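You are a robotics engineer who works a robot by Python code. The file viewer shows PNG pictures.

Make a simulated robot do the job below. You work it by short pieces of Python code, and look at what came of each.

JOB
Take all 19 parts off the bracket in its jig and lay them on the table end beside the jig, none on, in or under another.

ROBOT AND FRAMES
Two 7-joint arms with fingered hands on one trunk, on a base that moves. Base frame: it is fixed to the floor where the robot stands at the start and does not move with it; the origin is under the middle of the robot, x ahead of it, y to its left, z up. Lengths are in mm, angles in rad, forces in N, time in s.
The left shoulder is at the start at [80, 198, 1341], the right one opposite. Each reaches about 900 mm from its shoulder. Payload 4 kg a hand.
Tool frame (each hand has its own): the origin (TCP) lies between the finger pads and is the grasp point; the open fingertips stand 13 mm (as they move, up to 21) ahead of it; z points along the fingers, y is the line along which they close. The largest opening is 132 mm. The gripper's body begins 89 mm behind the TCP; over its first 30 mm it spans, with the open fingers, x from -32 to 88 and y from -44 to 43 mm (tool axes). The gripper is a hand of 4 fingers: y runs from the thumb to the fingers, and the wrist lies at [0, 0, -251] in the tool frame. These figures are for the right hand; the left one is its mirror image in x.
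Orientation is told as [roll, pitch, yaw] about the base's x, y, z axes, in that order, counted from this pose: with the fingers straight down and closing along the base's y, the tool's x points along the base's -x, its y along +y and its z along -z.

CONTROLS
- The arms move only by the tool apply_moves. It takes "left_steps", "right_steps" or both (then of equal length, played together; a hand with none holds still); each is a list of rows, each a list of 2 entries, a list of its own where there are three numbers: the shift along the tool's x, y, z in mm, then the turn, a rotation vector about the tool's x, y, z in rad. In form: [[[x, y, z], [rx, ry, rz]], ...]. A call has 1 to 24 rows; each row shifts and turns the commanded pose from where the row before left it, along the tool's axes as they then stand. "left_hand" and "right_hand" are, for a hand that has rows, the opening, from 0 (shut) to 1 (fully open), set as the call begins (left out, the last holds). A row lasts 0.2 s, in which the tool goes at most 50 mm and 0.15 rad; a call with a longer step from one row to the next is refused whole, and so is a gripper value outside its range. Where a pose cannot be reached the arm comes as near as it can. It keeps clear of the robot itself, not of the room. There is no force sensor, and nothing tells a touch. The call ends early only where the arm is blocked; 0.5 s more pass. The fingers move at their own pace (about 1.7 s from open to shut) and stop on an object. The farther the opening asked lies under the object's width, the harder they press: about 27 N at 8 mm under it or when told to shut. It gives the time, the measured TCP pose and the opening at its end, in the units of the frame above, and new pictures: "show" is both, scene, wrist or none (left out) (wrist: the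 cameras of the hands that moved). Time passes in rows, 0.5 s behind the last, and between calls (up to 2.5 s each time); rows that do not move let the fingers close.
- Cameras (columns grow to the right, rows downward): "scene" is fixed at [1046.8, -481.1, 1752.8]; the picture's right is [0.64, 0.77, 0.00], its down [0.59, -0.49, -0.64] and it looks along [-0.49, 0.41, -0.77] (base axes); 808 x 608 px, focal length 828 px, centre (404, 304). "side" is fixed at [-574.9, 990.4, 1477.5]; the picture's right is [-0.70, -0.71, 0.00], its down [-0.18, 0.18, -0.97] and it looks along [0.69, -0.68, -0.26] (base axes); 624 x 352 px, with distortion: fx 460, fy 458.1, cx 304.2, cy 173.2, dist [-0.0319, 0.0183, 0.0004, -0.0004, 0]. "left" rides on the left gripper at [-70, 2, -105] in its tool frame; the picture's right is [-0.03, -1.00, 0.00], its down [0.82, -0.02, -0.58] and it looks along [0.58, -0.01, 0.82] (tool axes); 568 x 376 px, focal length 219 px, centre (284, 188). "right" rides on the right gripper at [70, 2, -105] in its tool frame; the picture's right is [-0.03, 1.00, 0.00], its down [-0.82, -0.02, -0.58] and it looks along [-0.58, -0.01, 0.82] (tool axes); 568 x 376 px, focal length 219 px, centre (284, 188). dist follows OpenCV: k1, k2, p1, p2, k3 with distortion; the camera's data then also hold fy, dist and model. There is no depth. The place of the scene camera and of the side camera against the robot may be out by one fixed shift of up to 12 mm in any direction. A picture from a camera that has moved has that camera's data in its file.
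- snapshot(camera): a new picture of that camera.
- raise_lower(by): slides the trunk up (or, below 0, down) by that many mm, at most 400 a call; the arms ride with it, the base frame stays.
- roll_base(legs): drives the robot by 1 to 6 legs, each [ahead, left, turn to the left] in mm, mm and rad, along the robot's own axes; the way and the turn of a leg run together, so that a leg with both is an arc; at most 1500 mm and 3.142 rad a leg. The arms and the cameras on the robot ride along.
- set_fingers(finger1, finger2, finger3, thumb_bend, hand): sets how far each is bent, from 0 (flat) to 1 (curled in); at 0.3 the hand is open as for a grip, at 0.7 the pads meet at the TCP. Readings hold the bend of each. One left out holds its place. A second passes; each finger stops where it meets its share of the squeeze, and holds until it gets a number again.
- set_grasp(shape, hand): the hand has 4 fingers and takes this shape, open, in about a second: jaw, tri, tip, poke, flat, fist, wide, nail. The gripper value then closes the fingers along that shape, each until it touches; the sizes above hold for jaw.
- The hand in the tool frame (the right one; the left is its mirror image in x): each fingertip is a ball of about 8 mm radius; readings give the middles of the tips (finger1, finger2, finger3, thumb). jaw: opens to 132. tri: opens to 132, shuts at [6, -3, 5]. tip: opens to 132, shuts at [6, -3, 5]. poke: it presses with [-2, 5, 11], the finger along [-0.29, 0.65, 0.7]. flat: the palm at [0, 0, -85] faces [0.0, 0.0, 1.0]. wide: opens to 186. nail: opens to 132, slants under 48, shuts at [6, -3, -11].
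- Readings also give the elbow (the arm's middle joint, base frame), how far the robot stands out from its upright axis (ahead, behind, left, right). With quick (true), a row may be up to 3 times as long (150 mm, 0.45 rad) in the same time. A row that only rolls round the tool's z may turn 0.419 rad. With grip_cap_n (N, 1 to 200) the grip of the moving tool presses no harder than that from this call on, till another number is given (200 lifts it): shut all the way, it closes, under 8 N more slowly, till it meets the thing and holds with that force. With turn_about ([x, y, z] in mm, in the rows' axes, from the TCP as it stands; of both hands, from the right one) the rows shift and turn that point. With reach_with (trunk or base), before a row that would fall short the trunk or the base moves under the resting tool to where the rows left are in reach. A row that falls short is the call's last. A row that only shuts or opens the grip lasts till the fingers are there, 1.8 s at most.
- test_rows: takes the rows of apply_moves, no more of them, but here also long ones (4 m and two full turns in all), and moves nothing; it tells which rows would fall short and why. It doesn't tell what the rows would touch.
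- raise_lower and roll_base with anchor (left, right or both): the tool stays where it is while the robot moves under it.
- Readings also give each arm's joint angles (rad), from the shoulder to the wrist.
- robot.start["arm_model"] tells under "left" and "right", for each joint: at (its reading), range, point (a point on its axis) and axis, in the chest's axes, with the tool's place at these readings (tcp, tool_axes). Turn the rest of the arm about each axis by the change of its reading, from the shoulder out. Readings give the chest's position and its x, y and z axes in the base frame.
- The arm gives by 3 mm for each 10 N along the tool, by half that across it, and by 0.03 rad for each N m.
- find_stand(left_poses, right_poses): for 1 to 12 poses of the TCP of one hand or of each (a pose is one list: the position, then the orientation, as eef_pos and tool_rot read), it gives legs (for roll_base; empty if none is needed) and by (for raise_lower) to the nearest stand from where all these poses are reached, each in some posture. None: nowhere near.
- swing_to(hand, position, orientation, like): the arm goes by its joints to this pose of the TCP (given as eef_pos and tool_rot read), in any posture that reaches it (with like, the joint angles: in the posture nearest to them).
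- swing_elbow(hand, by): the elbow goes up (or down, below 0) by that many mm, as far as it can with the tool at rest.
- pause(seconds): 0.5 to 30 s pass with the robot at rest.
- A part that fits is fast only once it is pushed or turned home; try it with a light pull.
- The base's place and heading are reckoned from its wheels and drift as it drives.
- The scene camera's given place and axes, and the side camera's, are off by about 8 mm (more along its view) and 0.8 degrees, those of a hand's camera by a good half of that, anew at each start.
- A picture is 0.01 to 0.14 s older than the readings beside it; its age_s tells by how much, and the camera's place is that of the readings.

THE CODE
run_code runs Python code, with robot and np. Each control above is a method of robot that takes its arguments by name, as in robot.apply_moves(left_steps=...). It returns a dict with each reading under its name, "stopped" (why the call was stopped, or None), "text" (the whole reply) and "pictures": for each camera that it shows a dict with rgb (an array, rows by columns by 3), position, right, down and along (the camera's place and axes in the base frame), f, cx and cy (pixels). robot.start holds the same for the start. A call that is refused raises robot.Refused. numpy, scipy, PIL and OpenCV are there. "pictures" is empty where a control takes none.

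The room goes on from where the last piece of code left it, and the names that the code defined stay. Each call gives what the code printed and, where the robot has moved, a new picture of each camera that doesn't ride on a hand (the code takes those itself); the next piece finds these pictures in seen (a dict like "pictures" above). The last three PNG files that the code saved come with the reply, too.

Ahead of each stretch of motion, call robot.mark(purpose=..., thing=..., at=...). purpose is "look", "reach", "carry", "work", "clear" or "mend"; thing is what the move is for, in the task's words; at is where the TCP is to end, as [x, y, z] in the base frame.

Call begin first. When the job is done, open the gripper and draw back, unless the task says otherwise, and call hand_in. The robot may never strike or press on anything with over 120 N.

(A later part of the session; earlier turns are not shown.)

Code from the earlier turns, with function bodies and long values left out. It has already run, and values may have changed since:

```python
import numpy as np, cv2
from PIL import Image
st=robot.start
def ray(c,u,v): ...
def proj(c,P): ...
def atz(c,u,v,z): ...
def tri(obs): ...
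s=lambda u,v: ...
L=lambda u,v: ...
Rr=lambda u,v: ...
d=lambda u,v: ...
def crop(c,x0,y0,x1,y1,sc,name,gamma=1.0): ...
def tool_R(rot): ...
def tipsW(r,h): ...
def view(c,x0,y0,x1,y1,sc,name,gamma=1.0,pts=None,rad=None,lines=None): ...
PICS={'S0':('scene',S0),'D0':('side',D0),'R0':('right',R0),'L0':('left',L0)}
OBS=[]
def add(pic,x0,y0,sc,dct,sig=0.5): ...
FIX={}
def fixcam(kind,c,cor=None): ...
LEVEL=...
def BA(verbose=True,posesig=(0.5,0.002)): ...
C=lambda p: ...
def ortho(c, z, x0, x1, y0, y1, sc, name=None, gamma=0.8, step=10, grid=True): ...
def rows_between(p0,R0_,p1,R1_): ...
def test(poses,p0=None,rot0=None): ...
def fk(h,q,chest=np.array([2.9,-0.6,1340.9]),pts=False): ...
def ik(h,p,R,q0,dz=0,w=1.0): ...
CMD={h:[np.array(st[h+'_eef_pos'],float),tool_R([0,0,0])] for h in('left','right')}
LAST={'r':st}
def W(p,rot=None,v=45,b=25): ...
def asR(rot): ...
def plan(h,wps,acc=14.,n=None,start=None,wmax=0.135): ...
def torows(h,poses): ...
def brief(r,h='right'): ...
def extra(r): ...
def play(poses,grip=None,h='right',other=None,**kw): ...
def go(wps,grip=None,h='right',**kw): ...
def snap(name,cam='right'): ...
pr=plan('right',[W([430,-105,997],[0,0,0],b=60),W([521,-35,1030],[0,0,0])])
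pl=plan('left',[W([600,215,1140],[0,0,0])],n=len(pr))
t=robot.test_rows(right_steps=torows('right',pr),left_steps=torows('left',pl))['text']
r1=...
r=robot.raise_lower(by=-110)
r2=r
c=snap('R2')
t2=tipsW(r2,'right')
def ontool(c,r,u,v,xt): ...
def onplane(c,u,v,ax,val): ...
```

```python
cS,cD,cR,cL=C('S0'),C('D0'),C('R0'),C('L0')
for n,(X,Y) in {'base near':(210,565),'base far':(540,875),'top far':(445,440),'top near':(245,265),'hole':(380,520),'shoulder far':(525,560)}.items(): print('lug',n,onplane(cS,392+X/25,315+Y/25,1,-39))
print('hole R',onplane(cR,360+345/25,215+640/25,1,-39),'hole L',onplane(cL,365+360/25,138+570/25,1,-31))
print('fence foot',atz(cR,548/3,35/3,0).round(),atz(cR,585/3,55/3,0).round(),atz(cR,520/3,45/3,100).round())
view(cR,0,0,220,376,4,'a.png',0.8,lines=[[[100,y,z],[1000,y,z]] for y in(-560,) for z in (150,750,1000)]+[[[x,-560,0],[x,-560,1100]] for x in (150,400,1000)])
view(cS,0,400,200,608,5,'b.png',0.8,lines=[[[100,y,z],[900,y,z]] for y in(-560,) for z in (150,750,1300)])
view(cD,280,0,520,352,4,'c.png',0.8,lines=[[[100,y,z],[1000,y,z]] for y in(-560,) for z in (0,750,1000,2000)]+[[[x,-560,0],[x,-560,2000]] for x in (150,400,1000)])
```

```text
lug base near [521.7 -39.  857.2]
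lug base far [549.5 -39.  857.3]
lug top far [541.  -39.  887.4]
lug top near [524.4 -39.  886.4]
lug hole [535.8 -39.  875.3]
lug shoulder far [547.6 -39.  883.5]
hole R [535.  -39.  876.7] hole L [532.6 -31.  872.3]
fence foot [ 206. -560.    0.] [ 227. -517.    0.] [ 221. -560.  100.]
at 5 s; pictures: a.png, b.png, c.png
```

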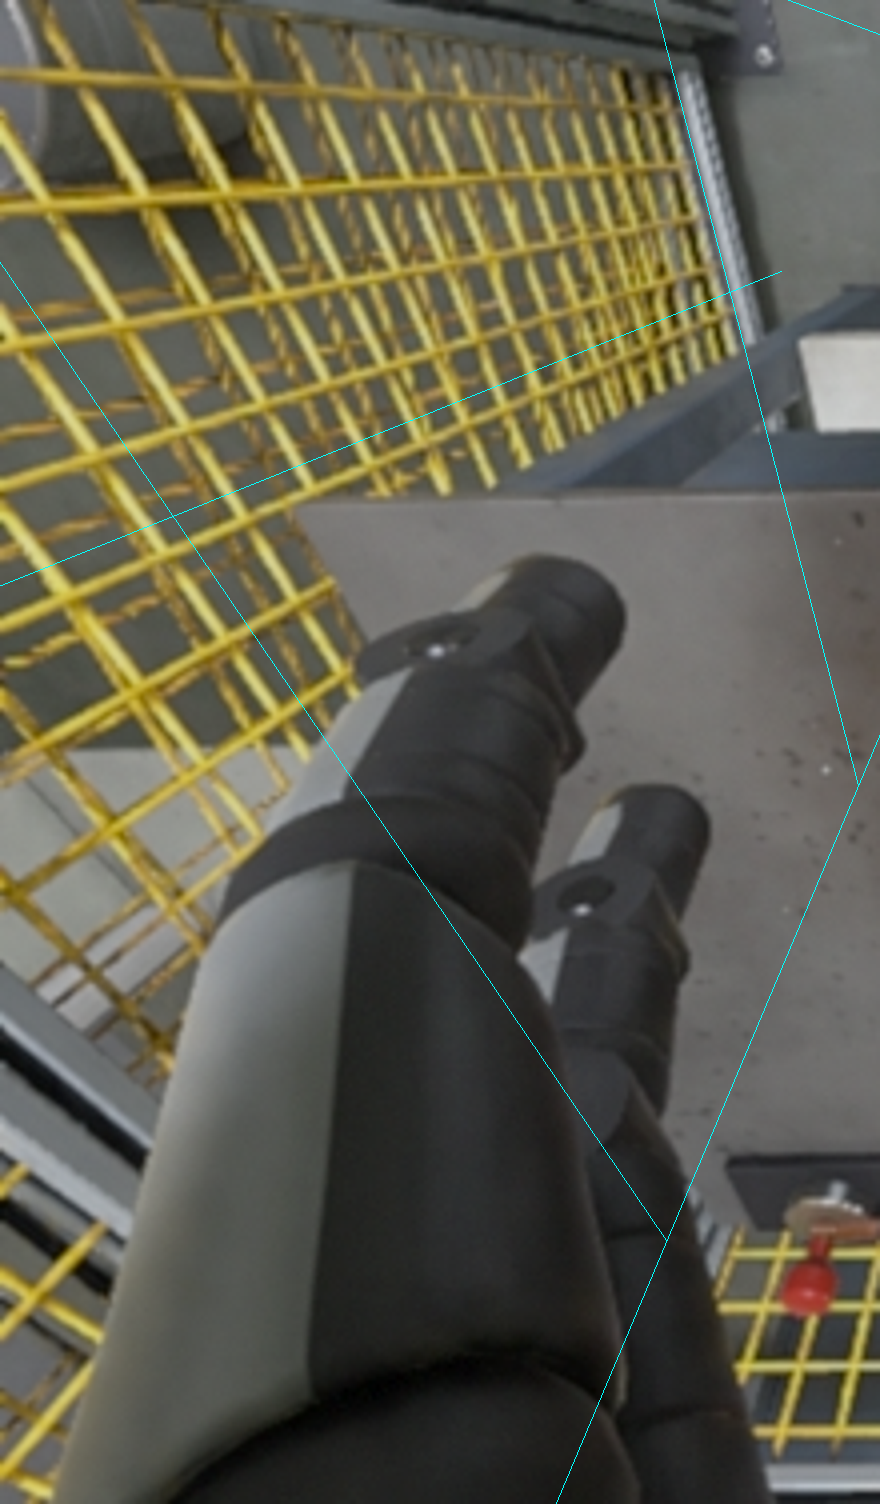

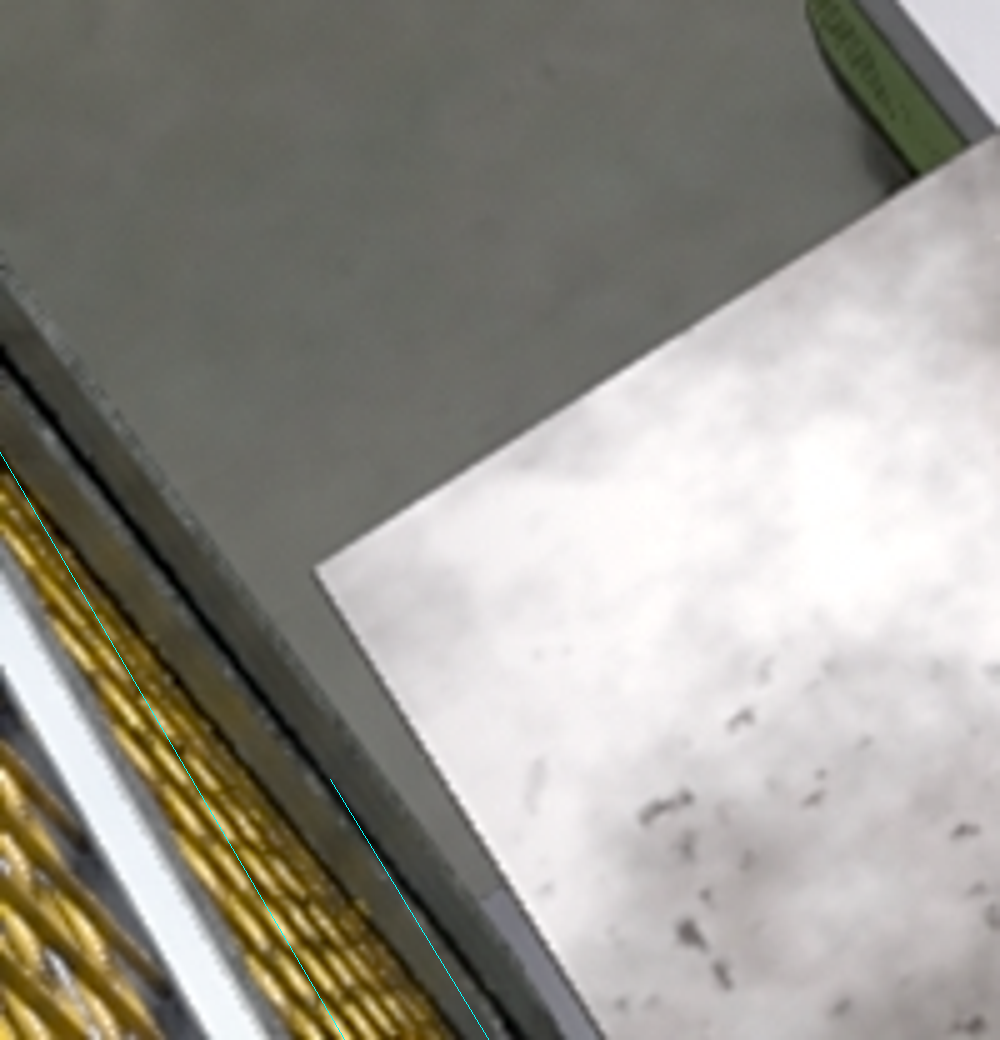

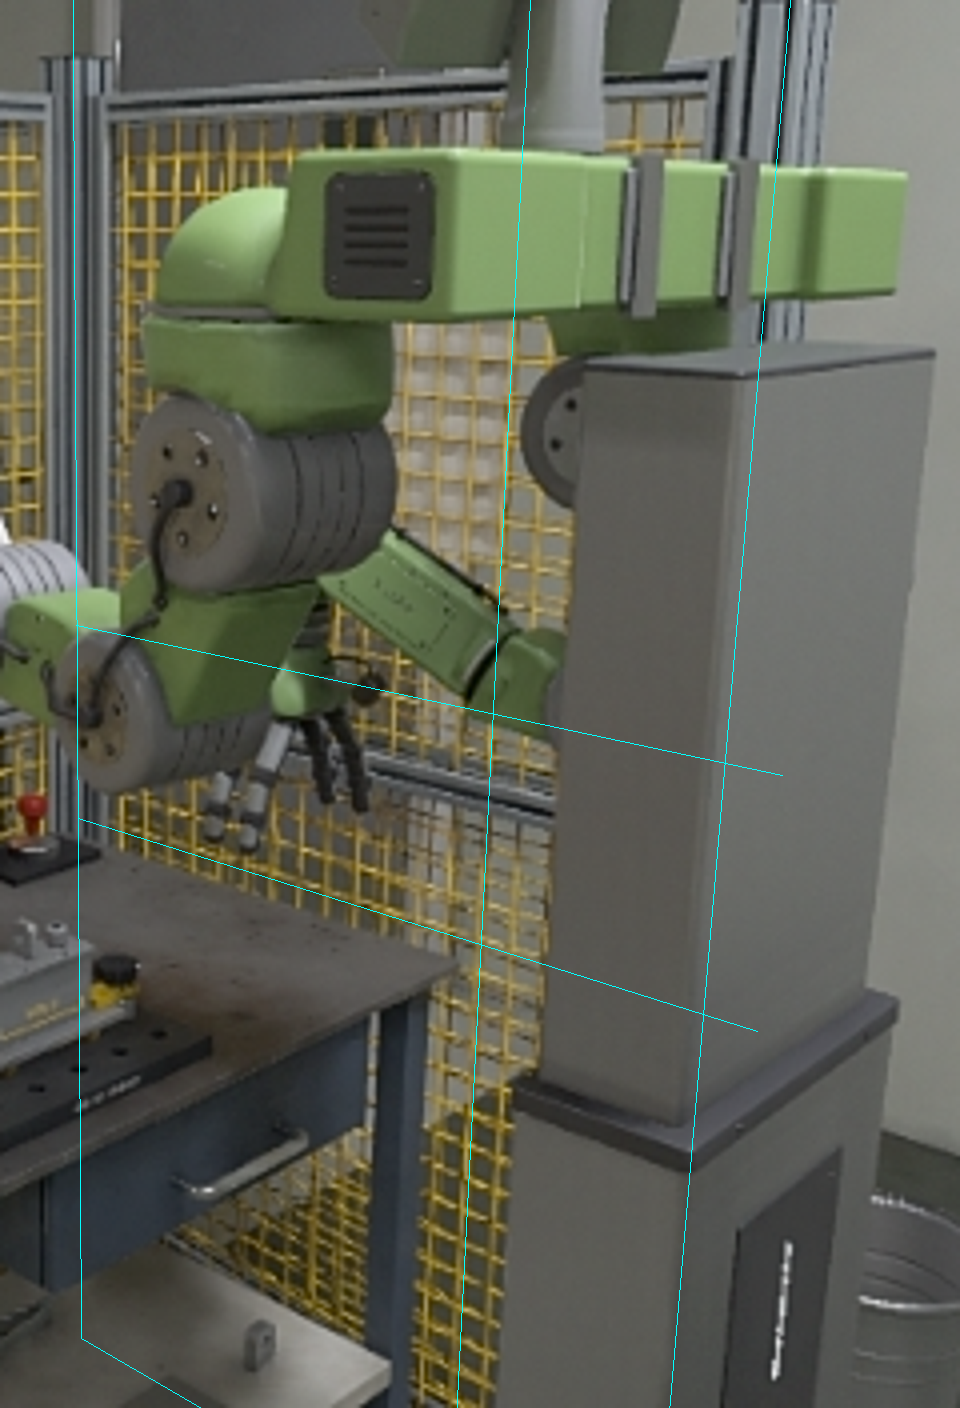

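```python
from scipy import ndimage as ndi
def patch(c,z,x0,x1,y0,y1):
    g=np.array(ortho(c,z,x0,x1,y0,y1,1.0,None,1.0,grid=False)).astype(float).mean(2);g=np.log(g+10)
    g=ndi.gaussian_filter(g,1.5)-ndi.gaussian_filter(g,5);return (g-g.mean())/g.std()
for a,b in (('S0','R0'),('S0','R1'),('R0','R1'),('S0','L0'),('R0','L0')):
    zs=np.arange(742,758,1.);sc_=[(patch(C(a),z,560,660,-300,-190)*patch(C(b),z,560,660,-300,-190)).mean() for z in zs]
    print(a,b,zs[np.argmax(sc_)],np.round(max(sc_),2))
cur=list(CMD['right'][0]);
for P in ([628,-450,758,0,0,0],[640,-400,790,-0.35,0,0],[660,-282,758,0,0,0],[668,-212,758,0,0,0],[458,-460,780,-0.35,0,0],[524,70,815,0,0,1.57],[585,15,800,0,0,0],[458,-230,900,0,0,0]):
    print(P,test([P],cur,[0,0,0]).split('\n')[0])
print(tool_R([-0.35,0,0])[:,2])
view(seen['side'] if False else robot.snapshot(camera='side')['pictures']['side'],165,70,290,160,11,'a.png')
```

```text
S0 R0 750.0 0.59
S0 R1 752.0 0.44
R0 R1 750.0 0.4
S0 L0 751.0 0.76
R0 L0 751.0 0.71
[628, -450, 758, 0, 0, 0] right hand would fall short: row 1 (row 1: the arm is stretched; short by 4.0 mm and 0.0 rad; the last pose is in reach with the trunk moved by -50.0 mm; with reach_with the robot looks for a place from which the rows are in reach)
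[640, -400, 790, -0.35, 0, 0] every row is in reach
[660, -282, 758, 0, 0, 0] every row is in reach
[668, -212, 758, 0, 0, 0] every row is in reach
[458, -460, 780, -0.35, 0, 0] every row is in reach
[524, 70, 815, 0, 0, 1.57] every row is in reach
[585, 15, 800, 0, 0, 0] every row is in reach
[458, -230, 900, 0, 0, 0] every row is in reach
[ 0.         -0.34289781 -0.93937271]
at 5 s; pictures: scene, side, a.png
```

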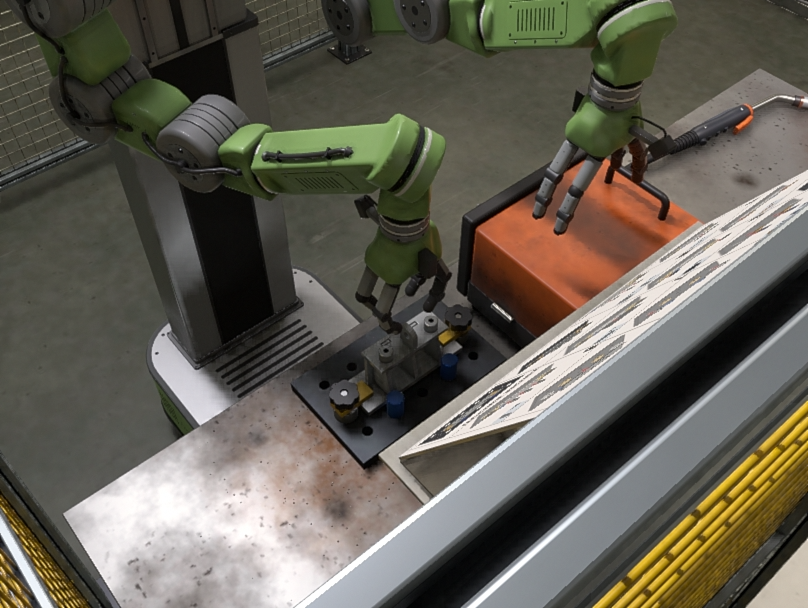

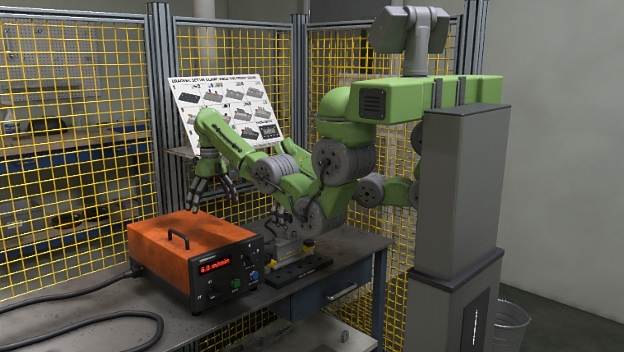

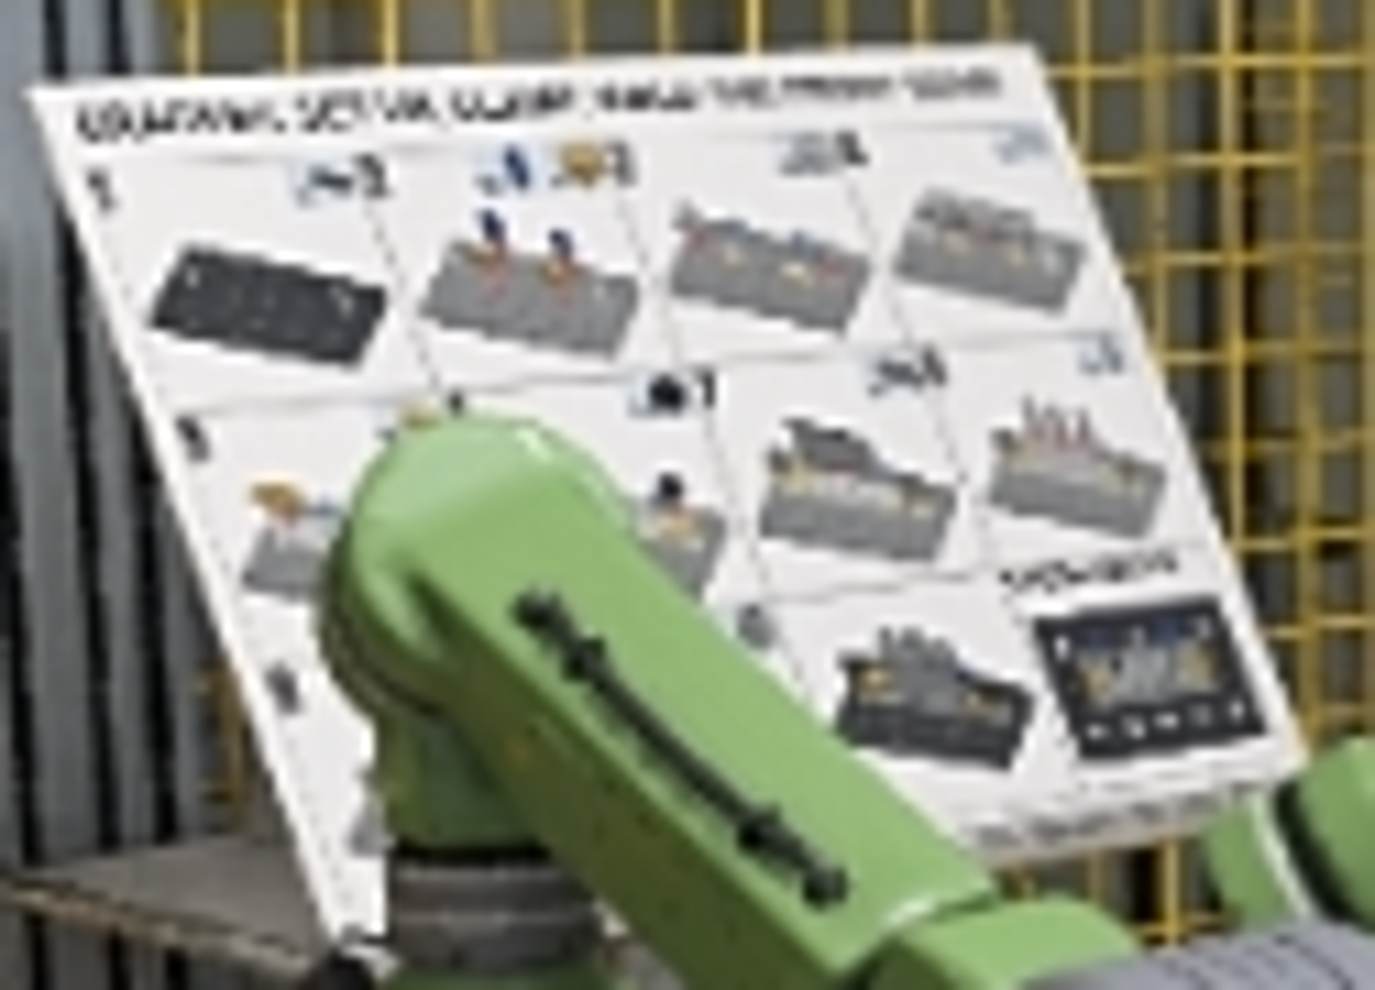

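```python
TZ=750.5
def tcp_for(P,rot,pair=18.,zt=5.):
    return np.array(P,float)-asR(rot)@np.array([pair,0,zt])
def hold(n=1,grip=None,**kw): return play([tuple(CMD['right'])]*n,grip,**kw)
def tips(r=None):
    r=r or LAST['r'];print('tips',r['right_fingertips'],'bend',r['right_bend']);print(' world',tipsW(r,'right').round(1).tolist())
NP=[0]
def look(box=(330,240,490,430),sc=6,hand=(120,60,450,260),hs=4,pts=False):
    NP[0]+=1;k=NP[0];a=snap('r%d'%k);b=snap('s%d'%k,'scene');LAST['cr']=a;LAST['cs']=b;LAST['k']=k
    t=tipsW(LAST['r'],'right') if pts else None
    view(a,*hand,hs,'a.png',0.75,t,8 if pts else None)
    if box: view(b,*box,sc,'b.png',0.7,t,8 if pts else None)
    print('pic',k);return a,b
Z=[0,0,0]
g=tcp_for([535,-35,876],Z)
robot.mark(purpose='reach',thing='lug',at=g.tolist())
go([W(g+[0,0,22],Z,v=25,b=15),W(g,Z,v=10)],grip=0.13)
tips();look(pts=True)
```

```text
t 7.6 pos [552.1, -36.1, 881.9] err [-0.9 -1.1  0.9] [ 0.001  0.003 -0.001] w 17.8 stop None
  >> ["right joints allow a turn about the tool's z of: [2.269, -4.189]"]
tips [[17.8, 16.2, 5.0], [-18.3, 16.0, 4.7], [-18.5, -16.8, 5.2], [18.3, -17.0, 4.6]] bend [0.65, 0.65, 0.65, 0.64]
 world [[534.3, -19.9, 877.0], [570.4, -20.1, 877.2], [570.6, -52.9, 876.6], [533.8, -53.1, 877.3]]
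pic 1
at 8 s; pictures: scene, side, a.png, b.png
```

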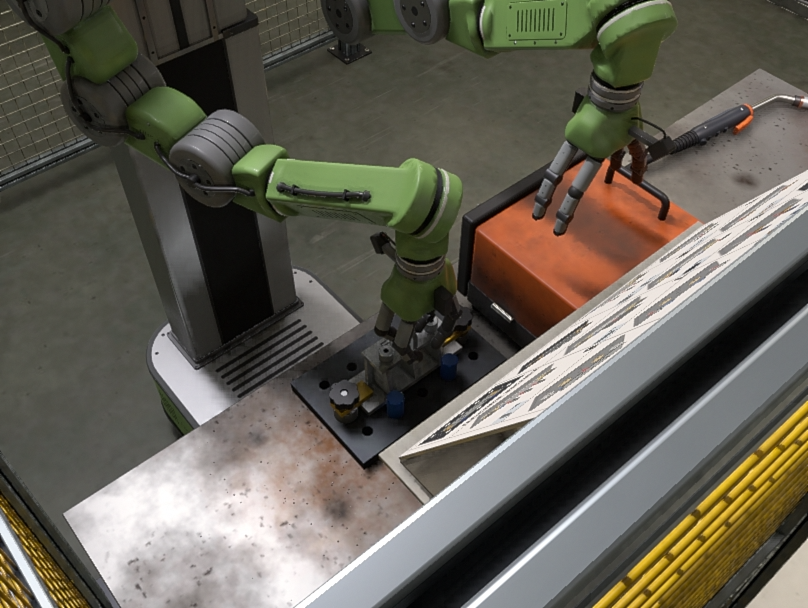

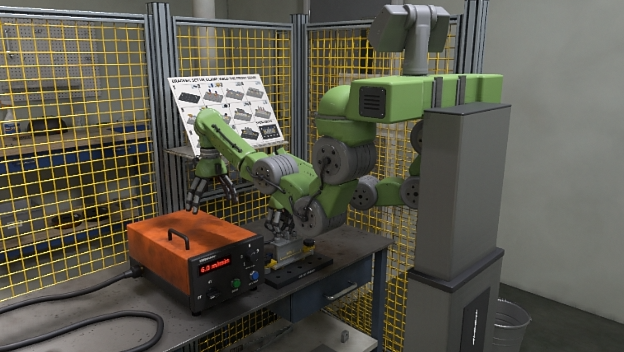

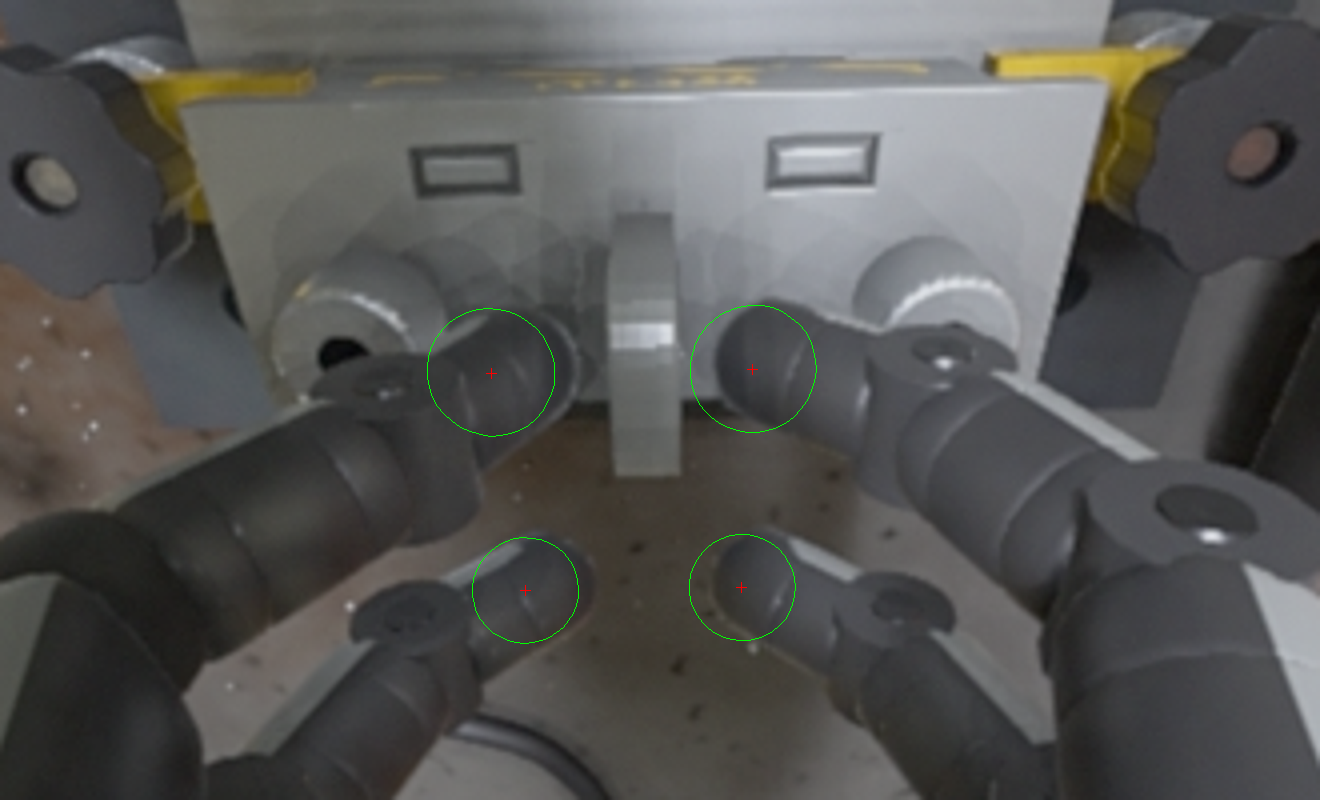

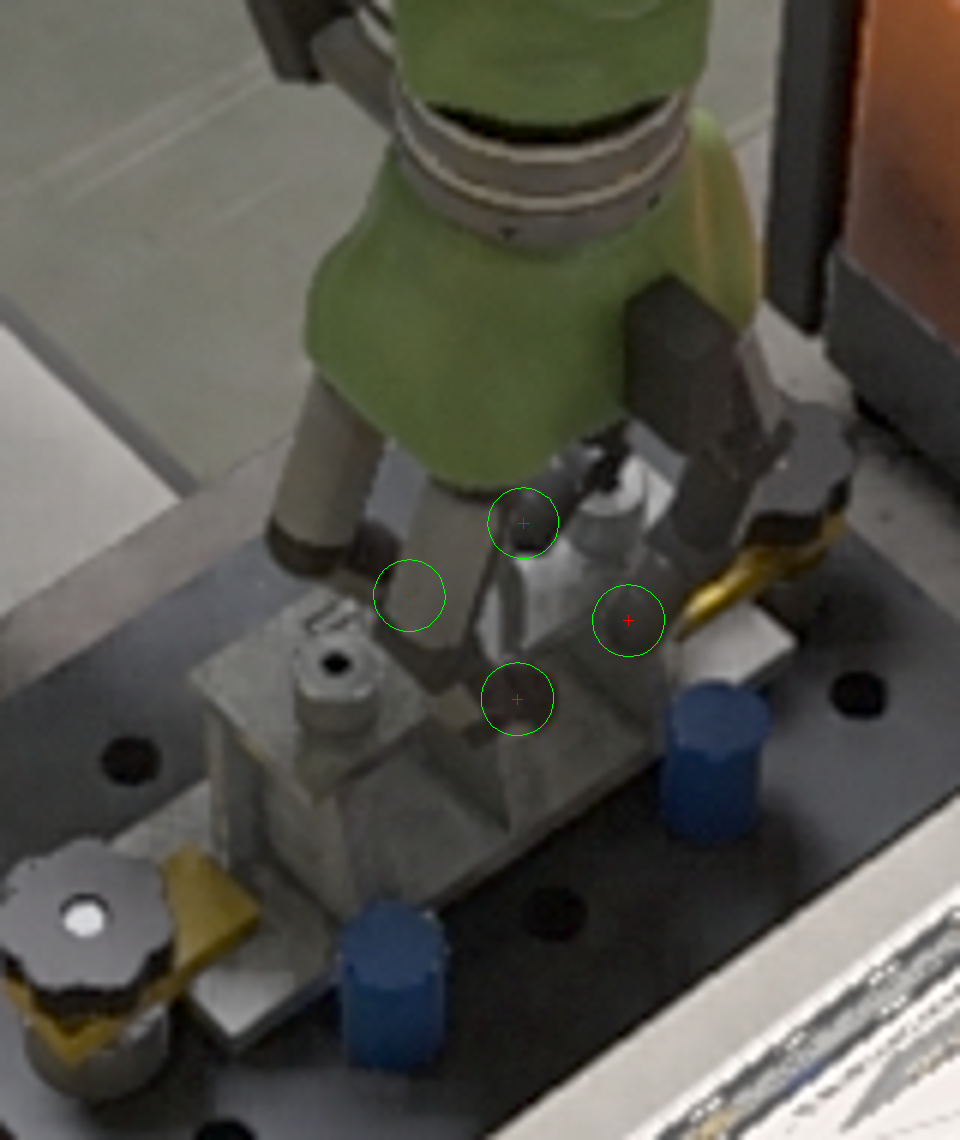

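```python
for n,rr in (('R0',st),('R1',r1),('R2',r2),('r1',LAST['r'])):
    c=PICS[n][1];R=tool_R(rr['right_tool_rot']);print(n,(R.T@(c['position']-np.array(rr['right_eef_pos']))).round(1),(R.T@c['right']).round(4),(R.T@c['along']).round(4))
robot.mark(purpose='reach',thing='lug',at=g.tolist())
r=hold(1,grip=0);tips()
robot.mark(purpose='work',thing='lug: pull it out of the top plate',at=(g+[0,0,26]).tolist())
r=go([W(g+[0,0,10],v=4,b=0),W(g+[0,0,26],v=10)]);tips()
look()
```

```text
R0 [  70.3    0.5 -103.5] [-2.300e-02  9.997e-01  9.000e-04] [-0.5773 -0.0141  0.8163]
R1 [ 6.900e+01 -1.000e-01 -1.061e+02] [-0.0243  0.9997  0.0011] [-0.5785 -0.0149  0.8156]
R2 [  70.1   -0.8 -105.7] [-0.0239  0.9997  0.0018] [-0.579  -0.0153  0.8153]
r1 [  69.5    2.  -103.5] [-0.0253  0.9997  0.0012] [-0.578  -0.0156  0.816 ]
t 8.7 pos [552.3, -36.1, 881.7] err [-0.7 -1.1  0.7] [ 0.001  0.003 -0.001] w 3.4 stop None
  >> ["right joints allow a turn about the tool's z of: [2.269, -4.189]"]
tips [[17.6, 8.5, 5.0], [-18.1, 5.0, 3.7], [-18.1, -4.7, 3.9], [18.2, -9.6, 4.7]] bend [0.7, 0.71, 0.71, 0.68]
 world [[534.7, -27.6, 876.8], [570.4, -31.1, 878.0], [570.4, -40.8, 877.7], [534.1, -45.7, 877.0]]
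t 10.2 pos [553.1, -33.4, 908.0] err [0.1 1.6 1. ] [ 0.001  0.001 -0.001] w 4.0 stop None
  >> ["right joints allow a turn about the tool's z of: [2.269, -4.014]"]
tips [[17.8, 8.4, 3.5], [-18.0, 4.8, 3.4], [-17.9, -5.3, 3.1], [17.5, -8.7, 3.9]] bend [0.7, 0.72, 0.72, 0.68]
 world [[535.3, -25.0, 904.5], [571.1, -28.6, 904.6], [571.0, -38.7, 904.9], [535.6, -42.1, 904.1]]
pic 2
at 10 s; pictures: scene, side, a.png, b.png
```

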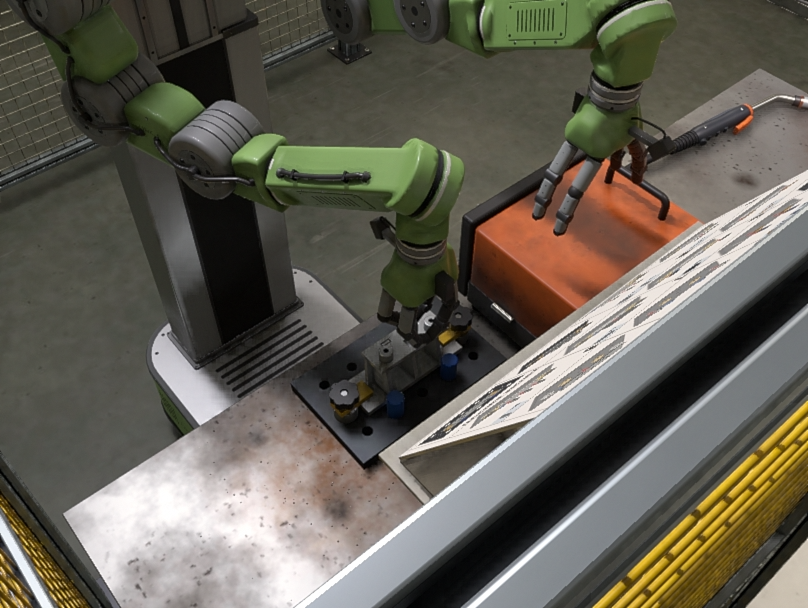

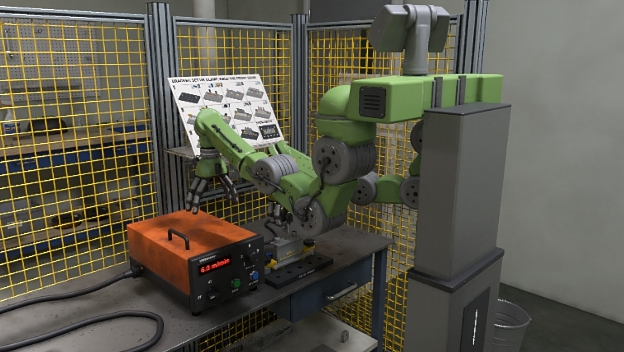

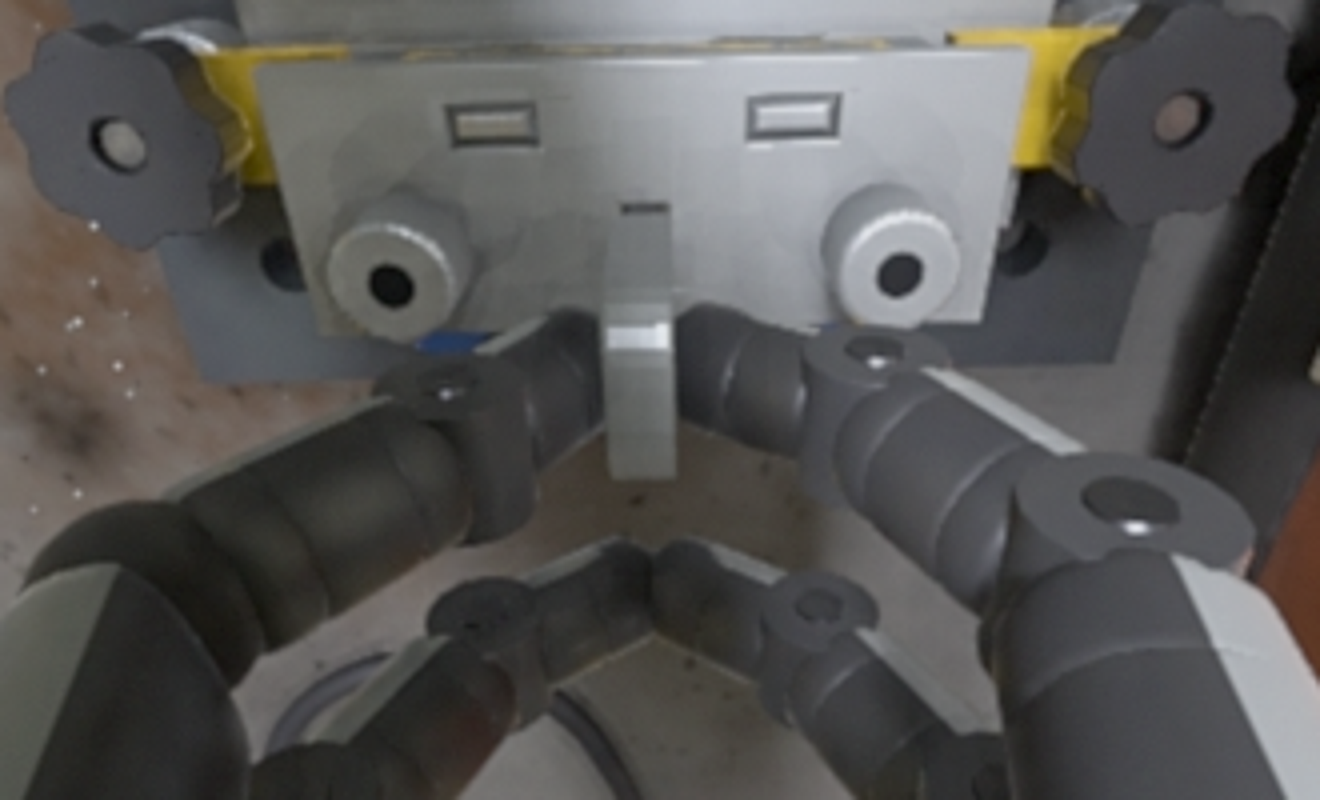

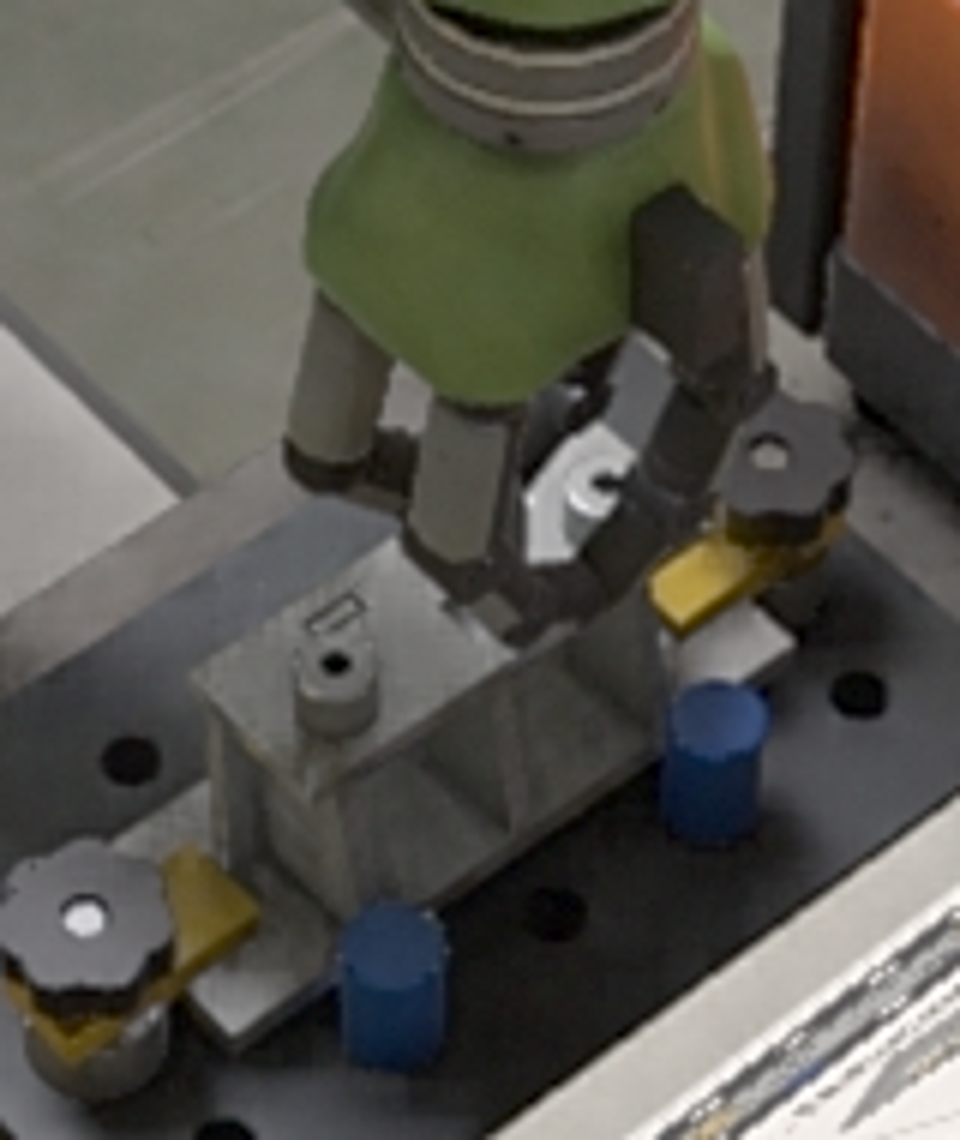

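```python
LEAN=[-0.35,0,0]
p=np.array([440,-468,TZ+0.3])-asR(LEAN)@np.array([18,4,31.])
robot.mark(purpose='carry',thing='lug',at=p.tolist())
go([W([550,-60,925],Z,b=20),W([500,-260,905],[-0.18,0,0],b=90),W(p+[0,0,22],LEAN,b=25),W(p,LEAN,v=9)]);tips()
look(box=(60,380,300,608),sc=4)
```

```text
t 14.3 pos [456.6, -462.2, 782.3] err [-1.4 -1.1  1. ] [0.003 0.005 0.001] w 4.5 stop None
  >> ["right joints allow a turn about the tool's z of: [2.618, -3.665]"]
tips [[17.8, 8.4, 3.5], [-18.0, 4.8, 3.4], [-17.9, -5.3, 3.1], [17.5, -8.7, 3.9]] bend [0.7, 0.72, 0.72, 0.68]
 world [[438.8, -455.5, 776.2], [474.6, -458.8, 777.4], [474.5, -468.2, 781.1], [439.1, -471.7, 781.7]]
pic 3
at 14 s; pictures: scene, side, a.png, b.png
```

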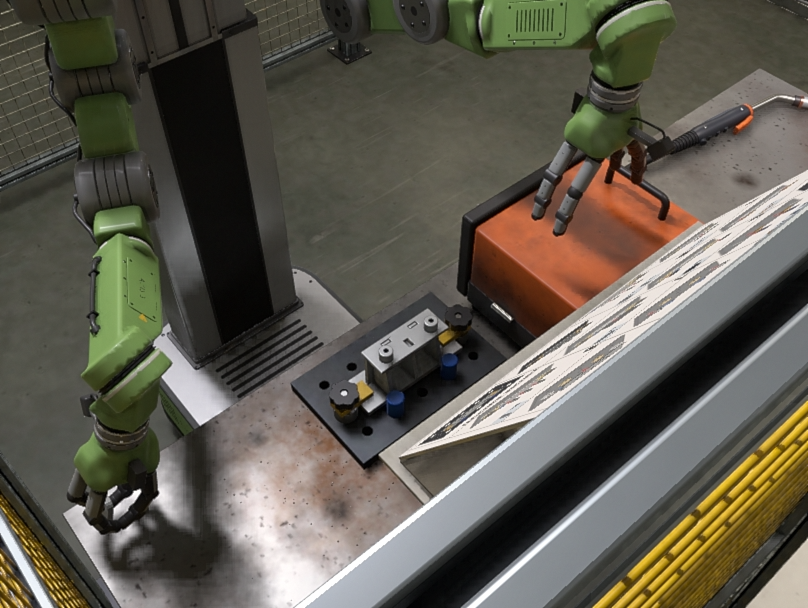

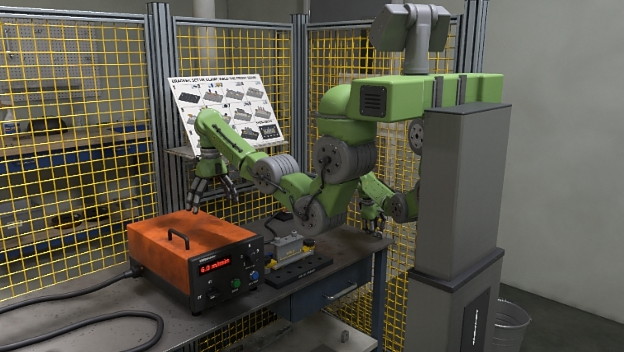

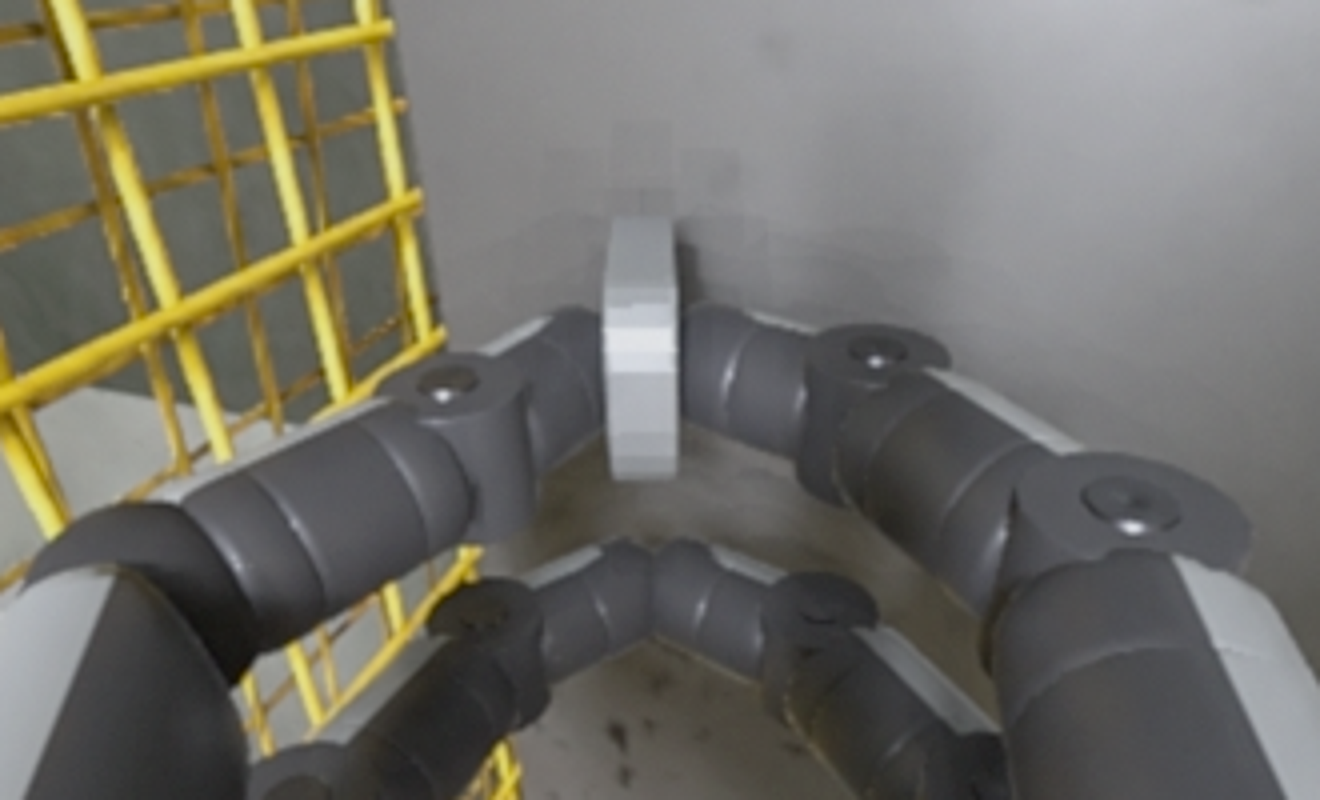

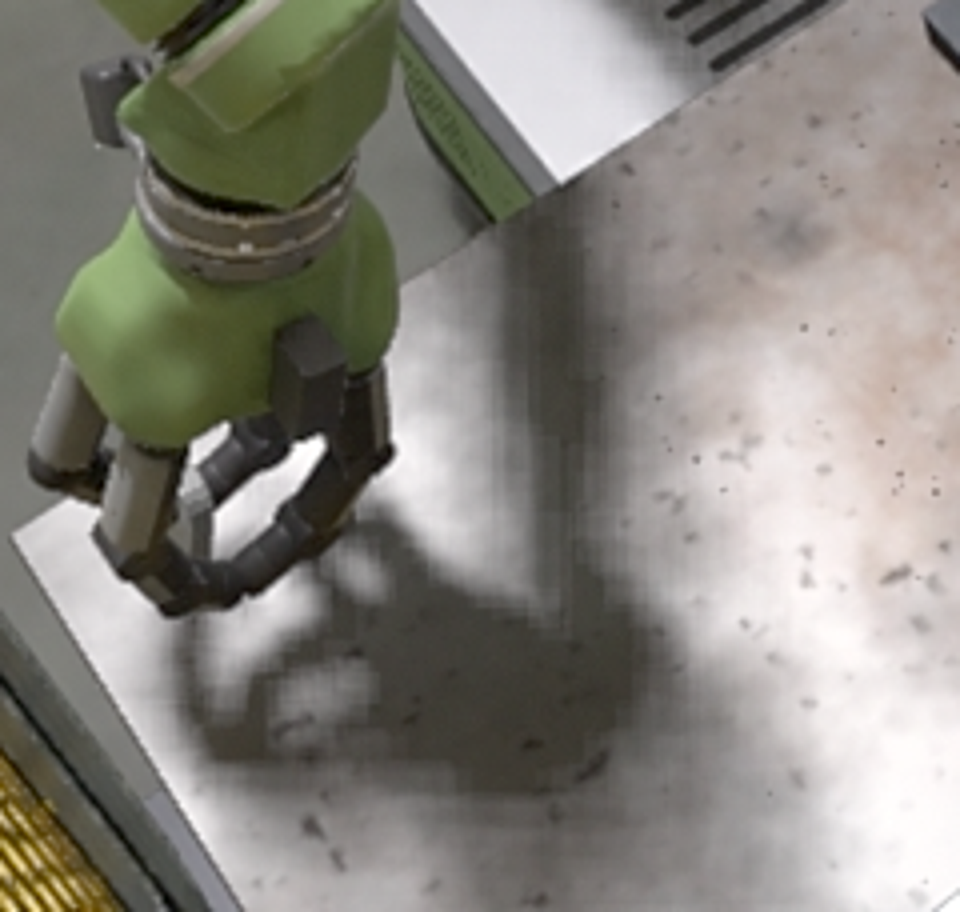

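```python
robot.mark(purpose='clear',thing='lug',at=(p+[0,8,30]).tolist())
hold(1,grip=0.42);tips()
look(box=None)
Image.open('a.png').save('c.png')
g=tcp_for([534.8,-75,866],Z)
robot.mark(purpose='reach',thing='right boss',at=g.tolist())
go([W(p+[0,12,45],LEAN,v=30,b=25),W([515,-230,905],[-0.1,0,0],b=90),W(g+[0,0,30],Z)])
look(box=(60,380,300,608),sc=4,pts=True)
```

```text
t 15.9 pos [456.6, -462.0, 782.5] err [-1.4 -0.9  1.2] [0.003 0.005 0.001] w 55.5 stop None
  >> ["right joints allow a turn about the tool's z of: [2.618, -3.665]"]
tips [[17.7, 36.0, 5.5], [-18.6, 35.2, 5.3], [-18.1, -33.8, 5.1], [17.4, -35.4, 5.3]] bend [0.53, 0.54, 0.54, 0.53]
 world [[438.8, -430.0, 765.2], [475.1, -430.7, 765.5], [474.8, -495.5, 789.1], [439.3, -497.1, 789.6]]
pic 4
t 19.5 pos [552.6, -76.2, 901.3] err [-0.2 -1.2  0.3] [-0.001 -0.005 -0.001] w 55.5 stop None
  >> ["right joints allow a turn about the tool's z of: [2.443, -4.014]"]
pic 5
at 20 s; pictures: scene, side, c.png, a.png, b.png
```

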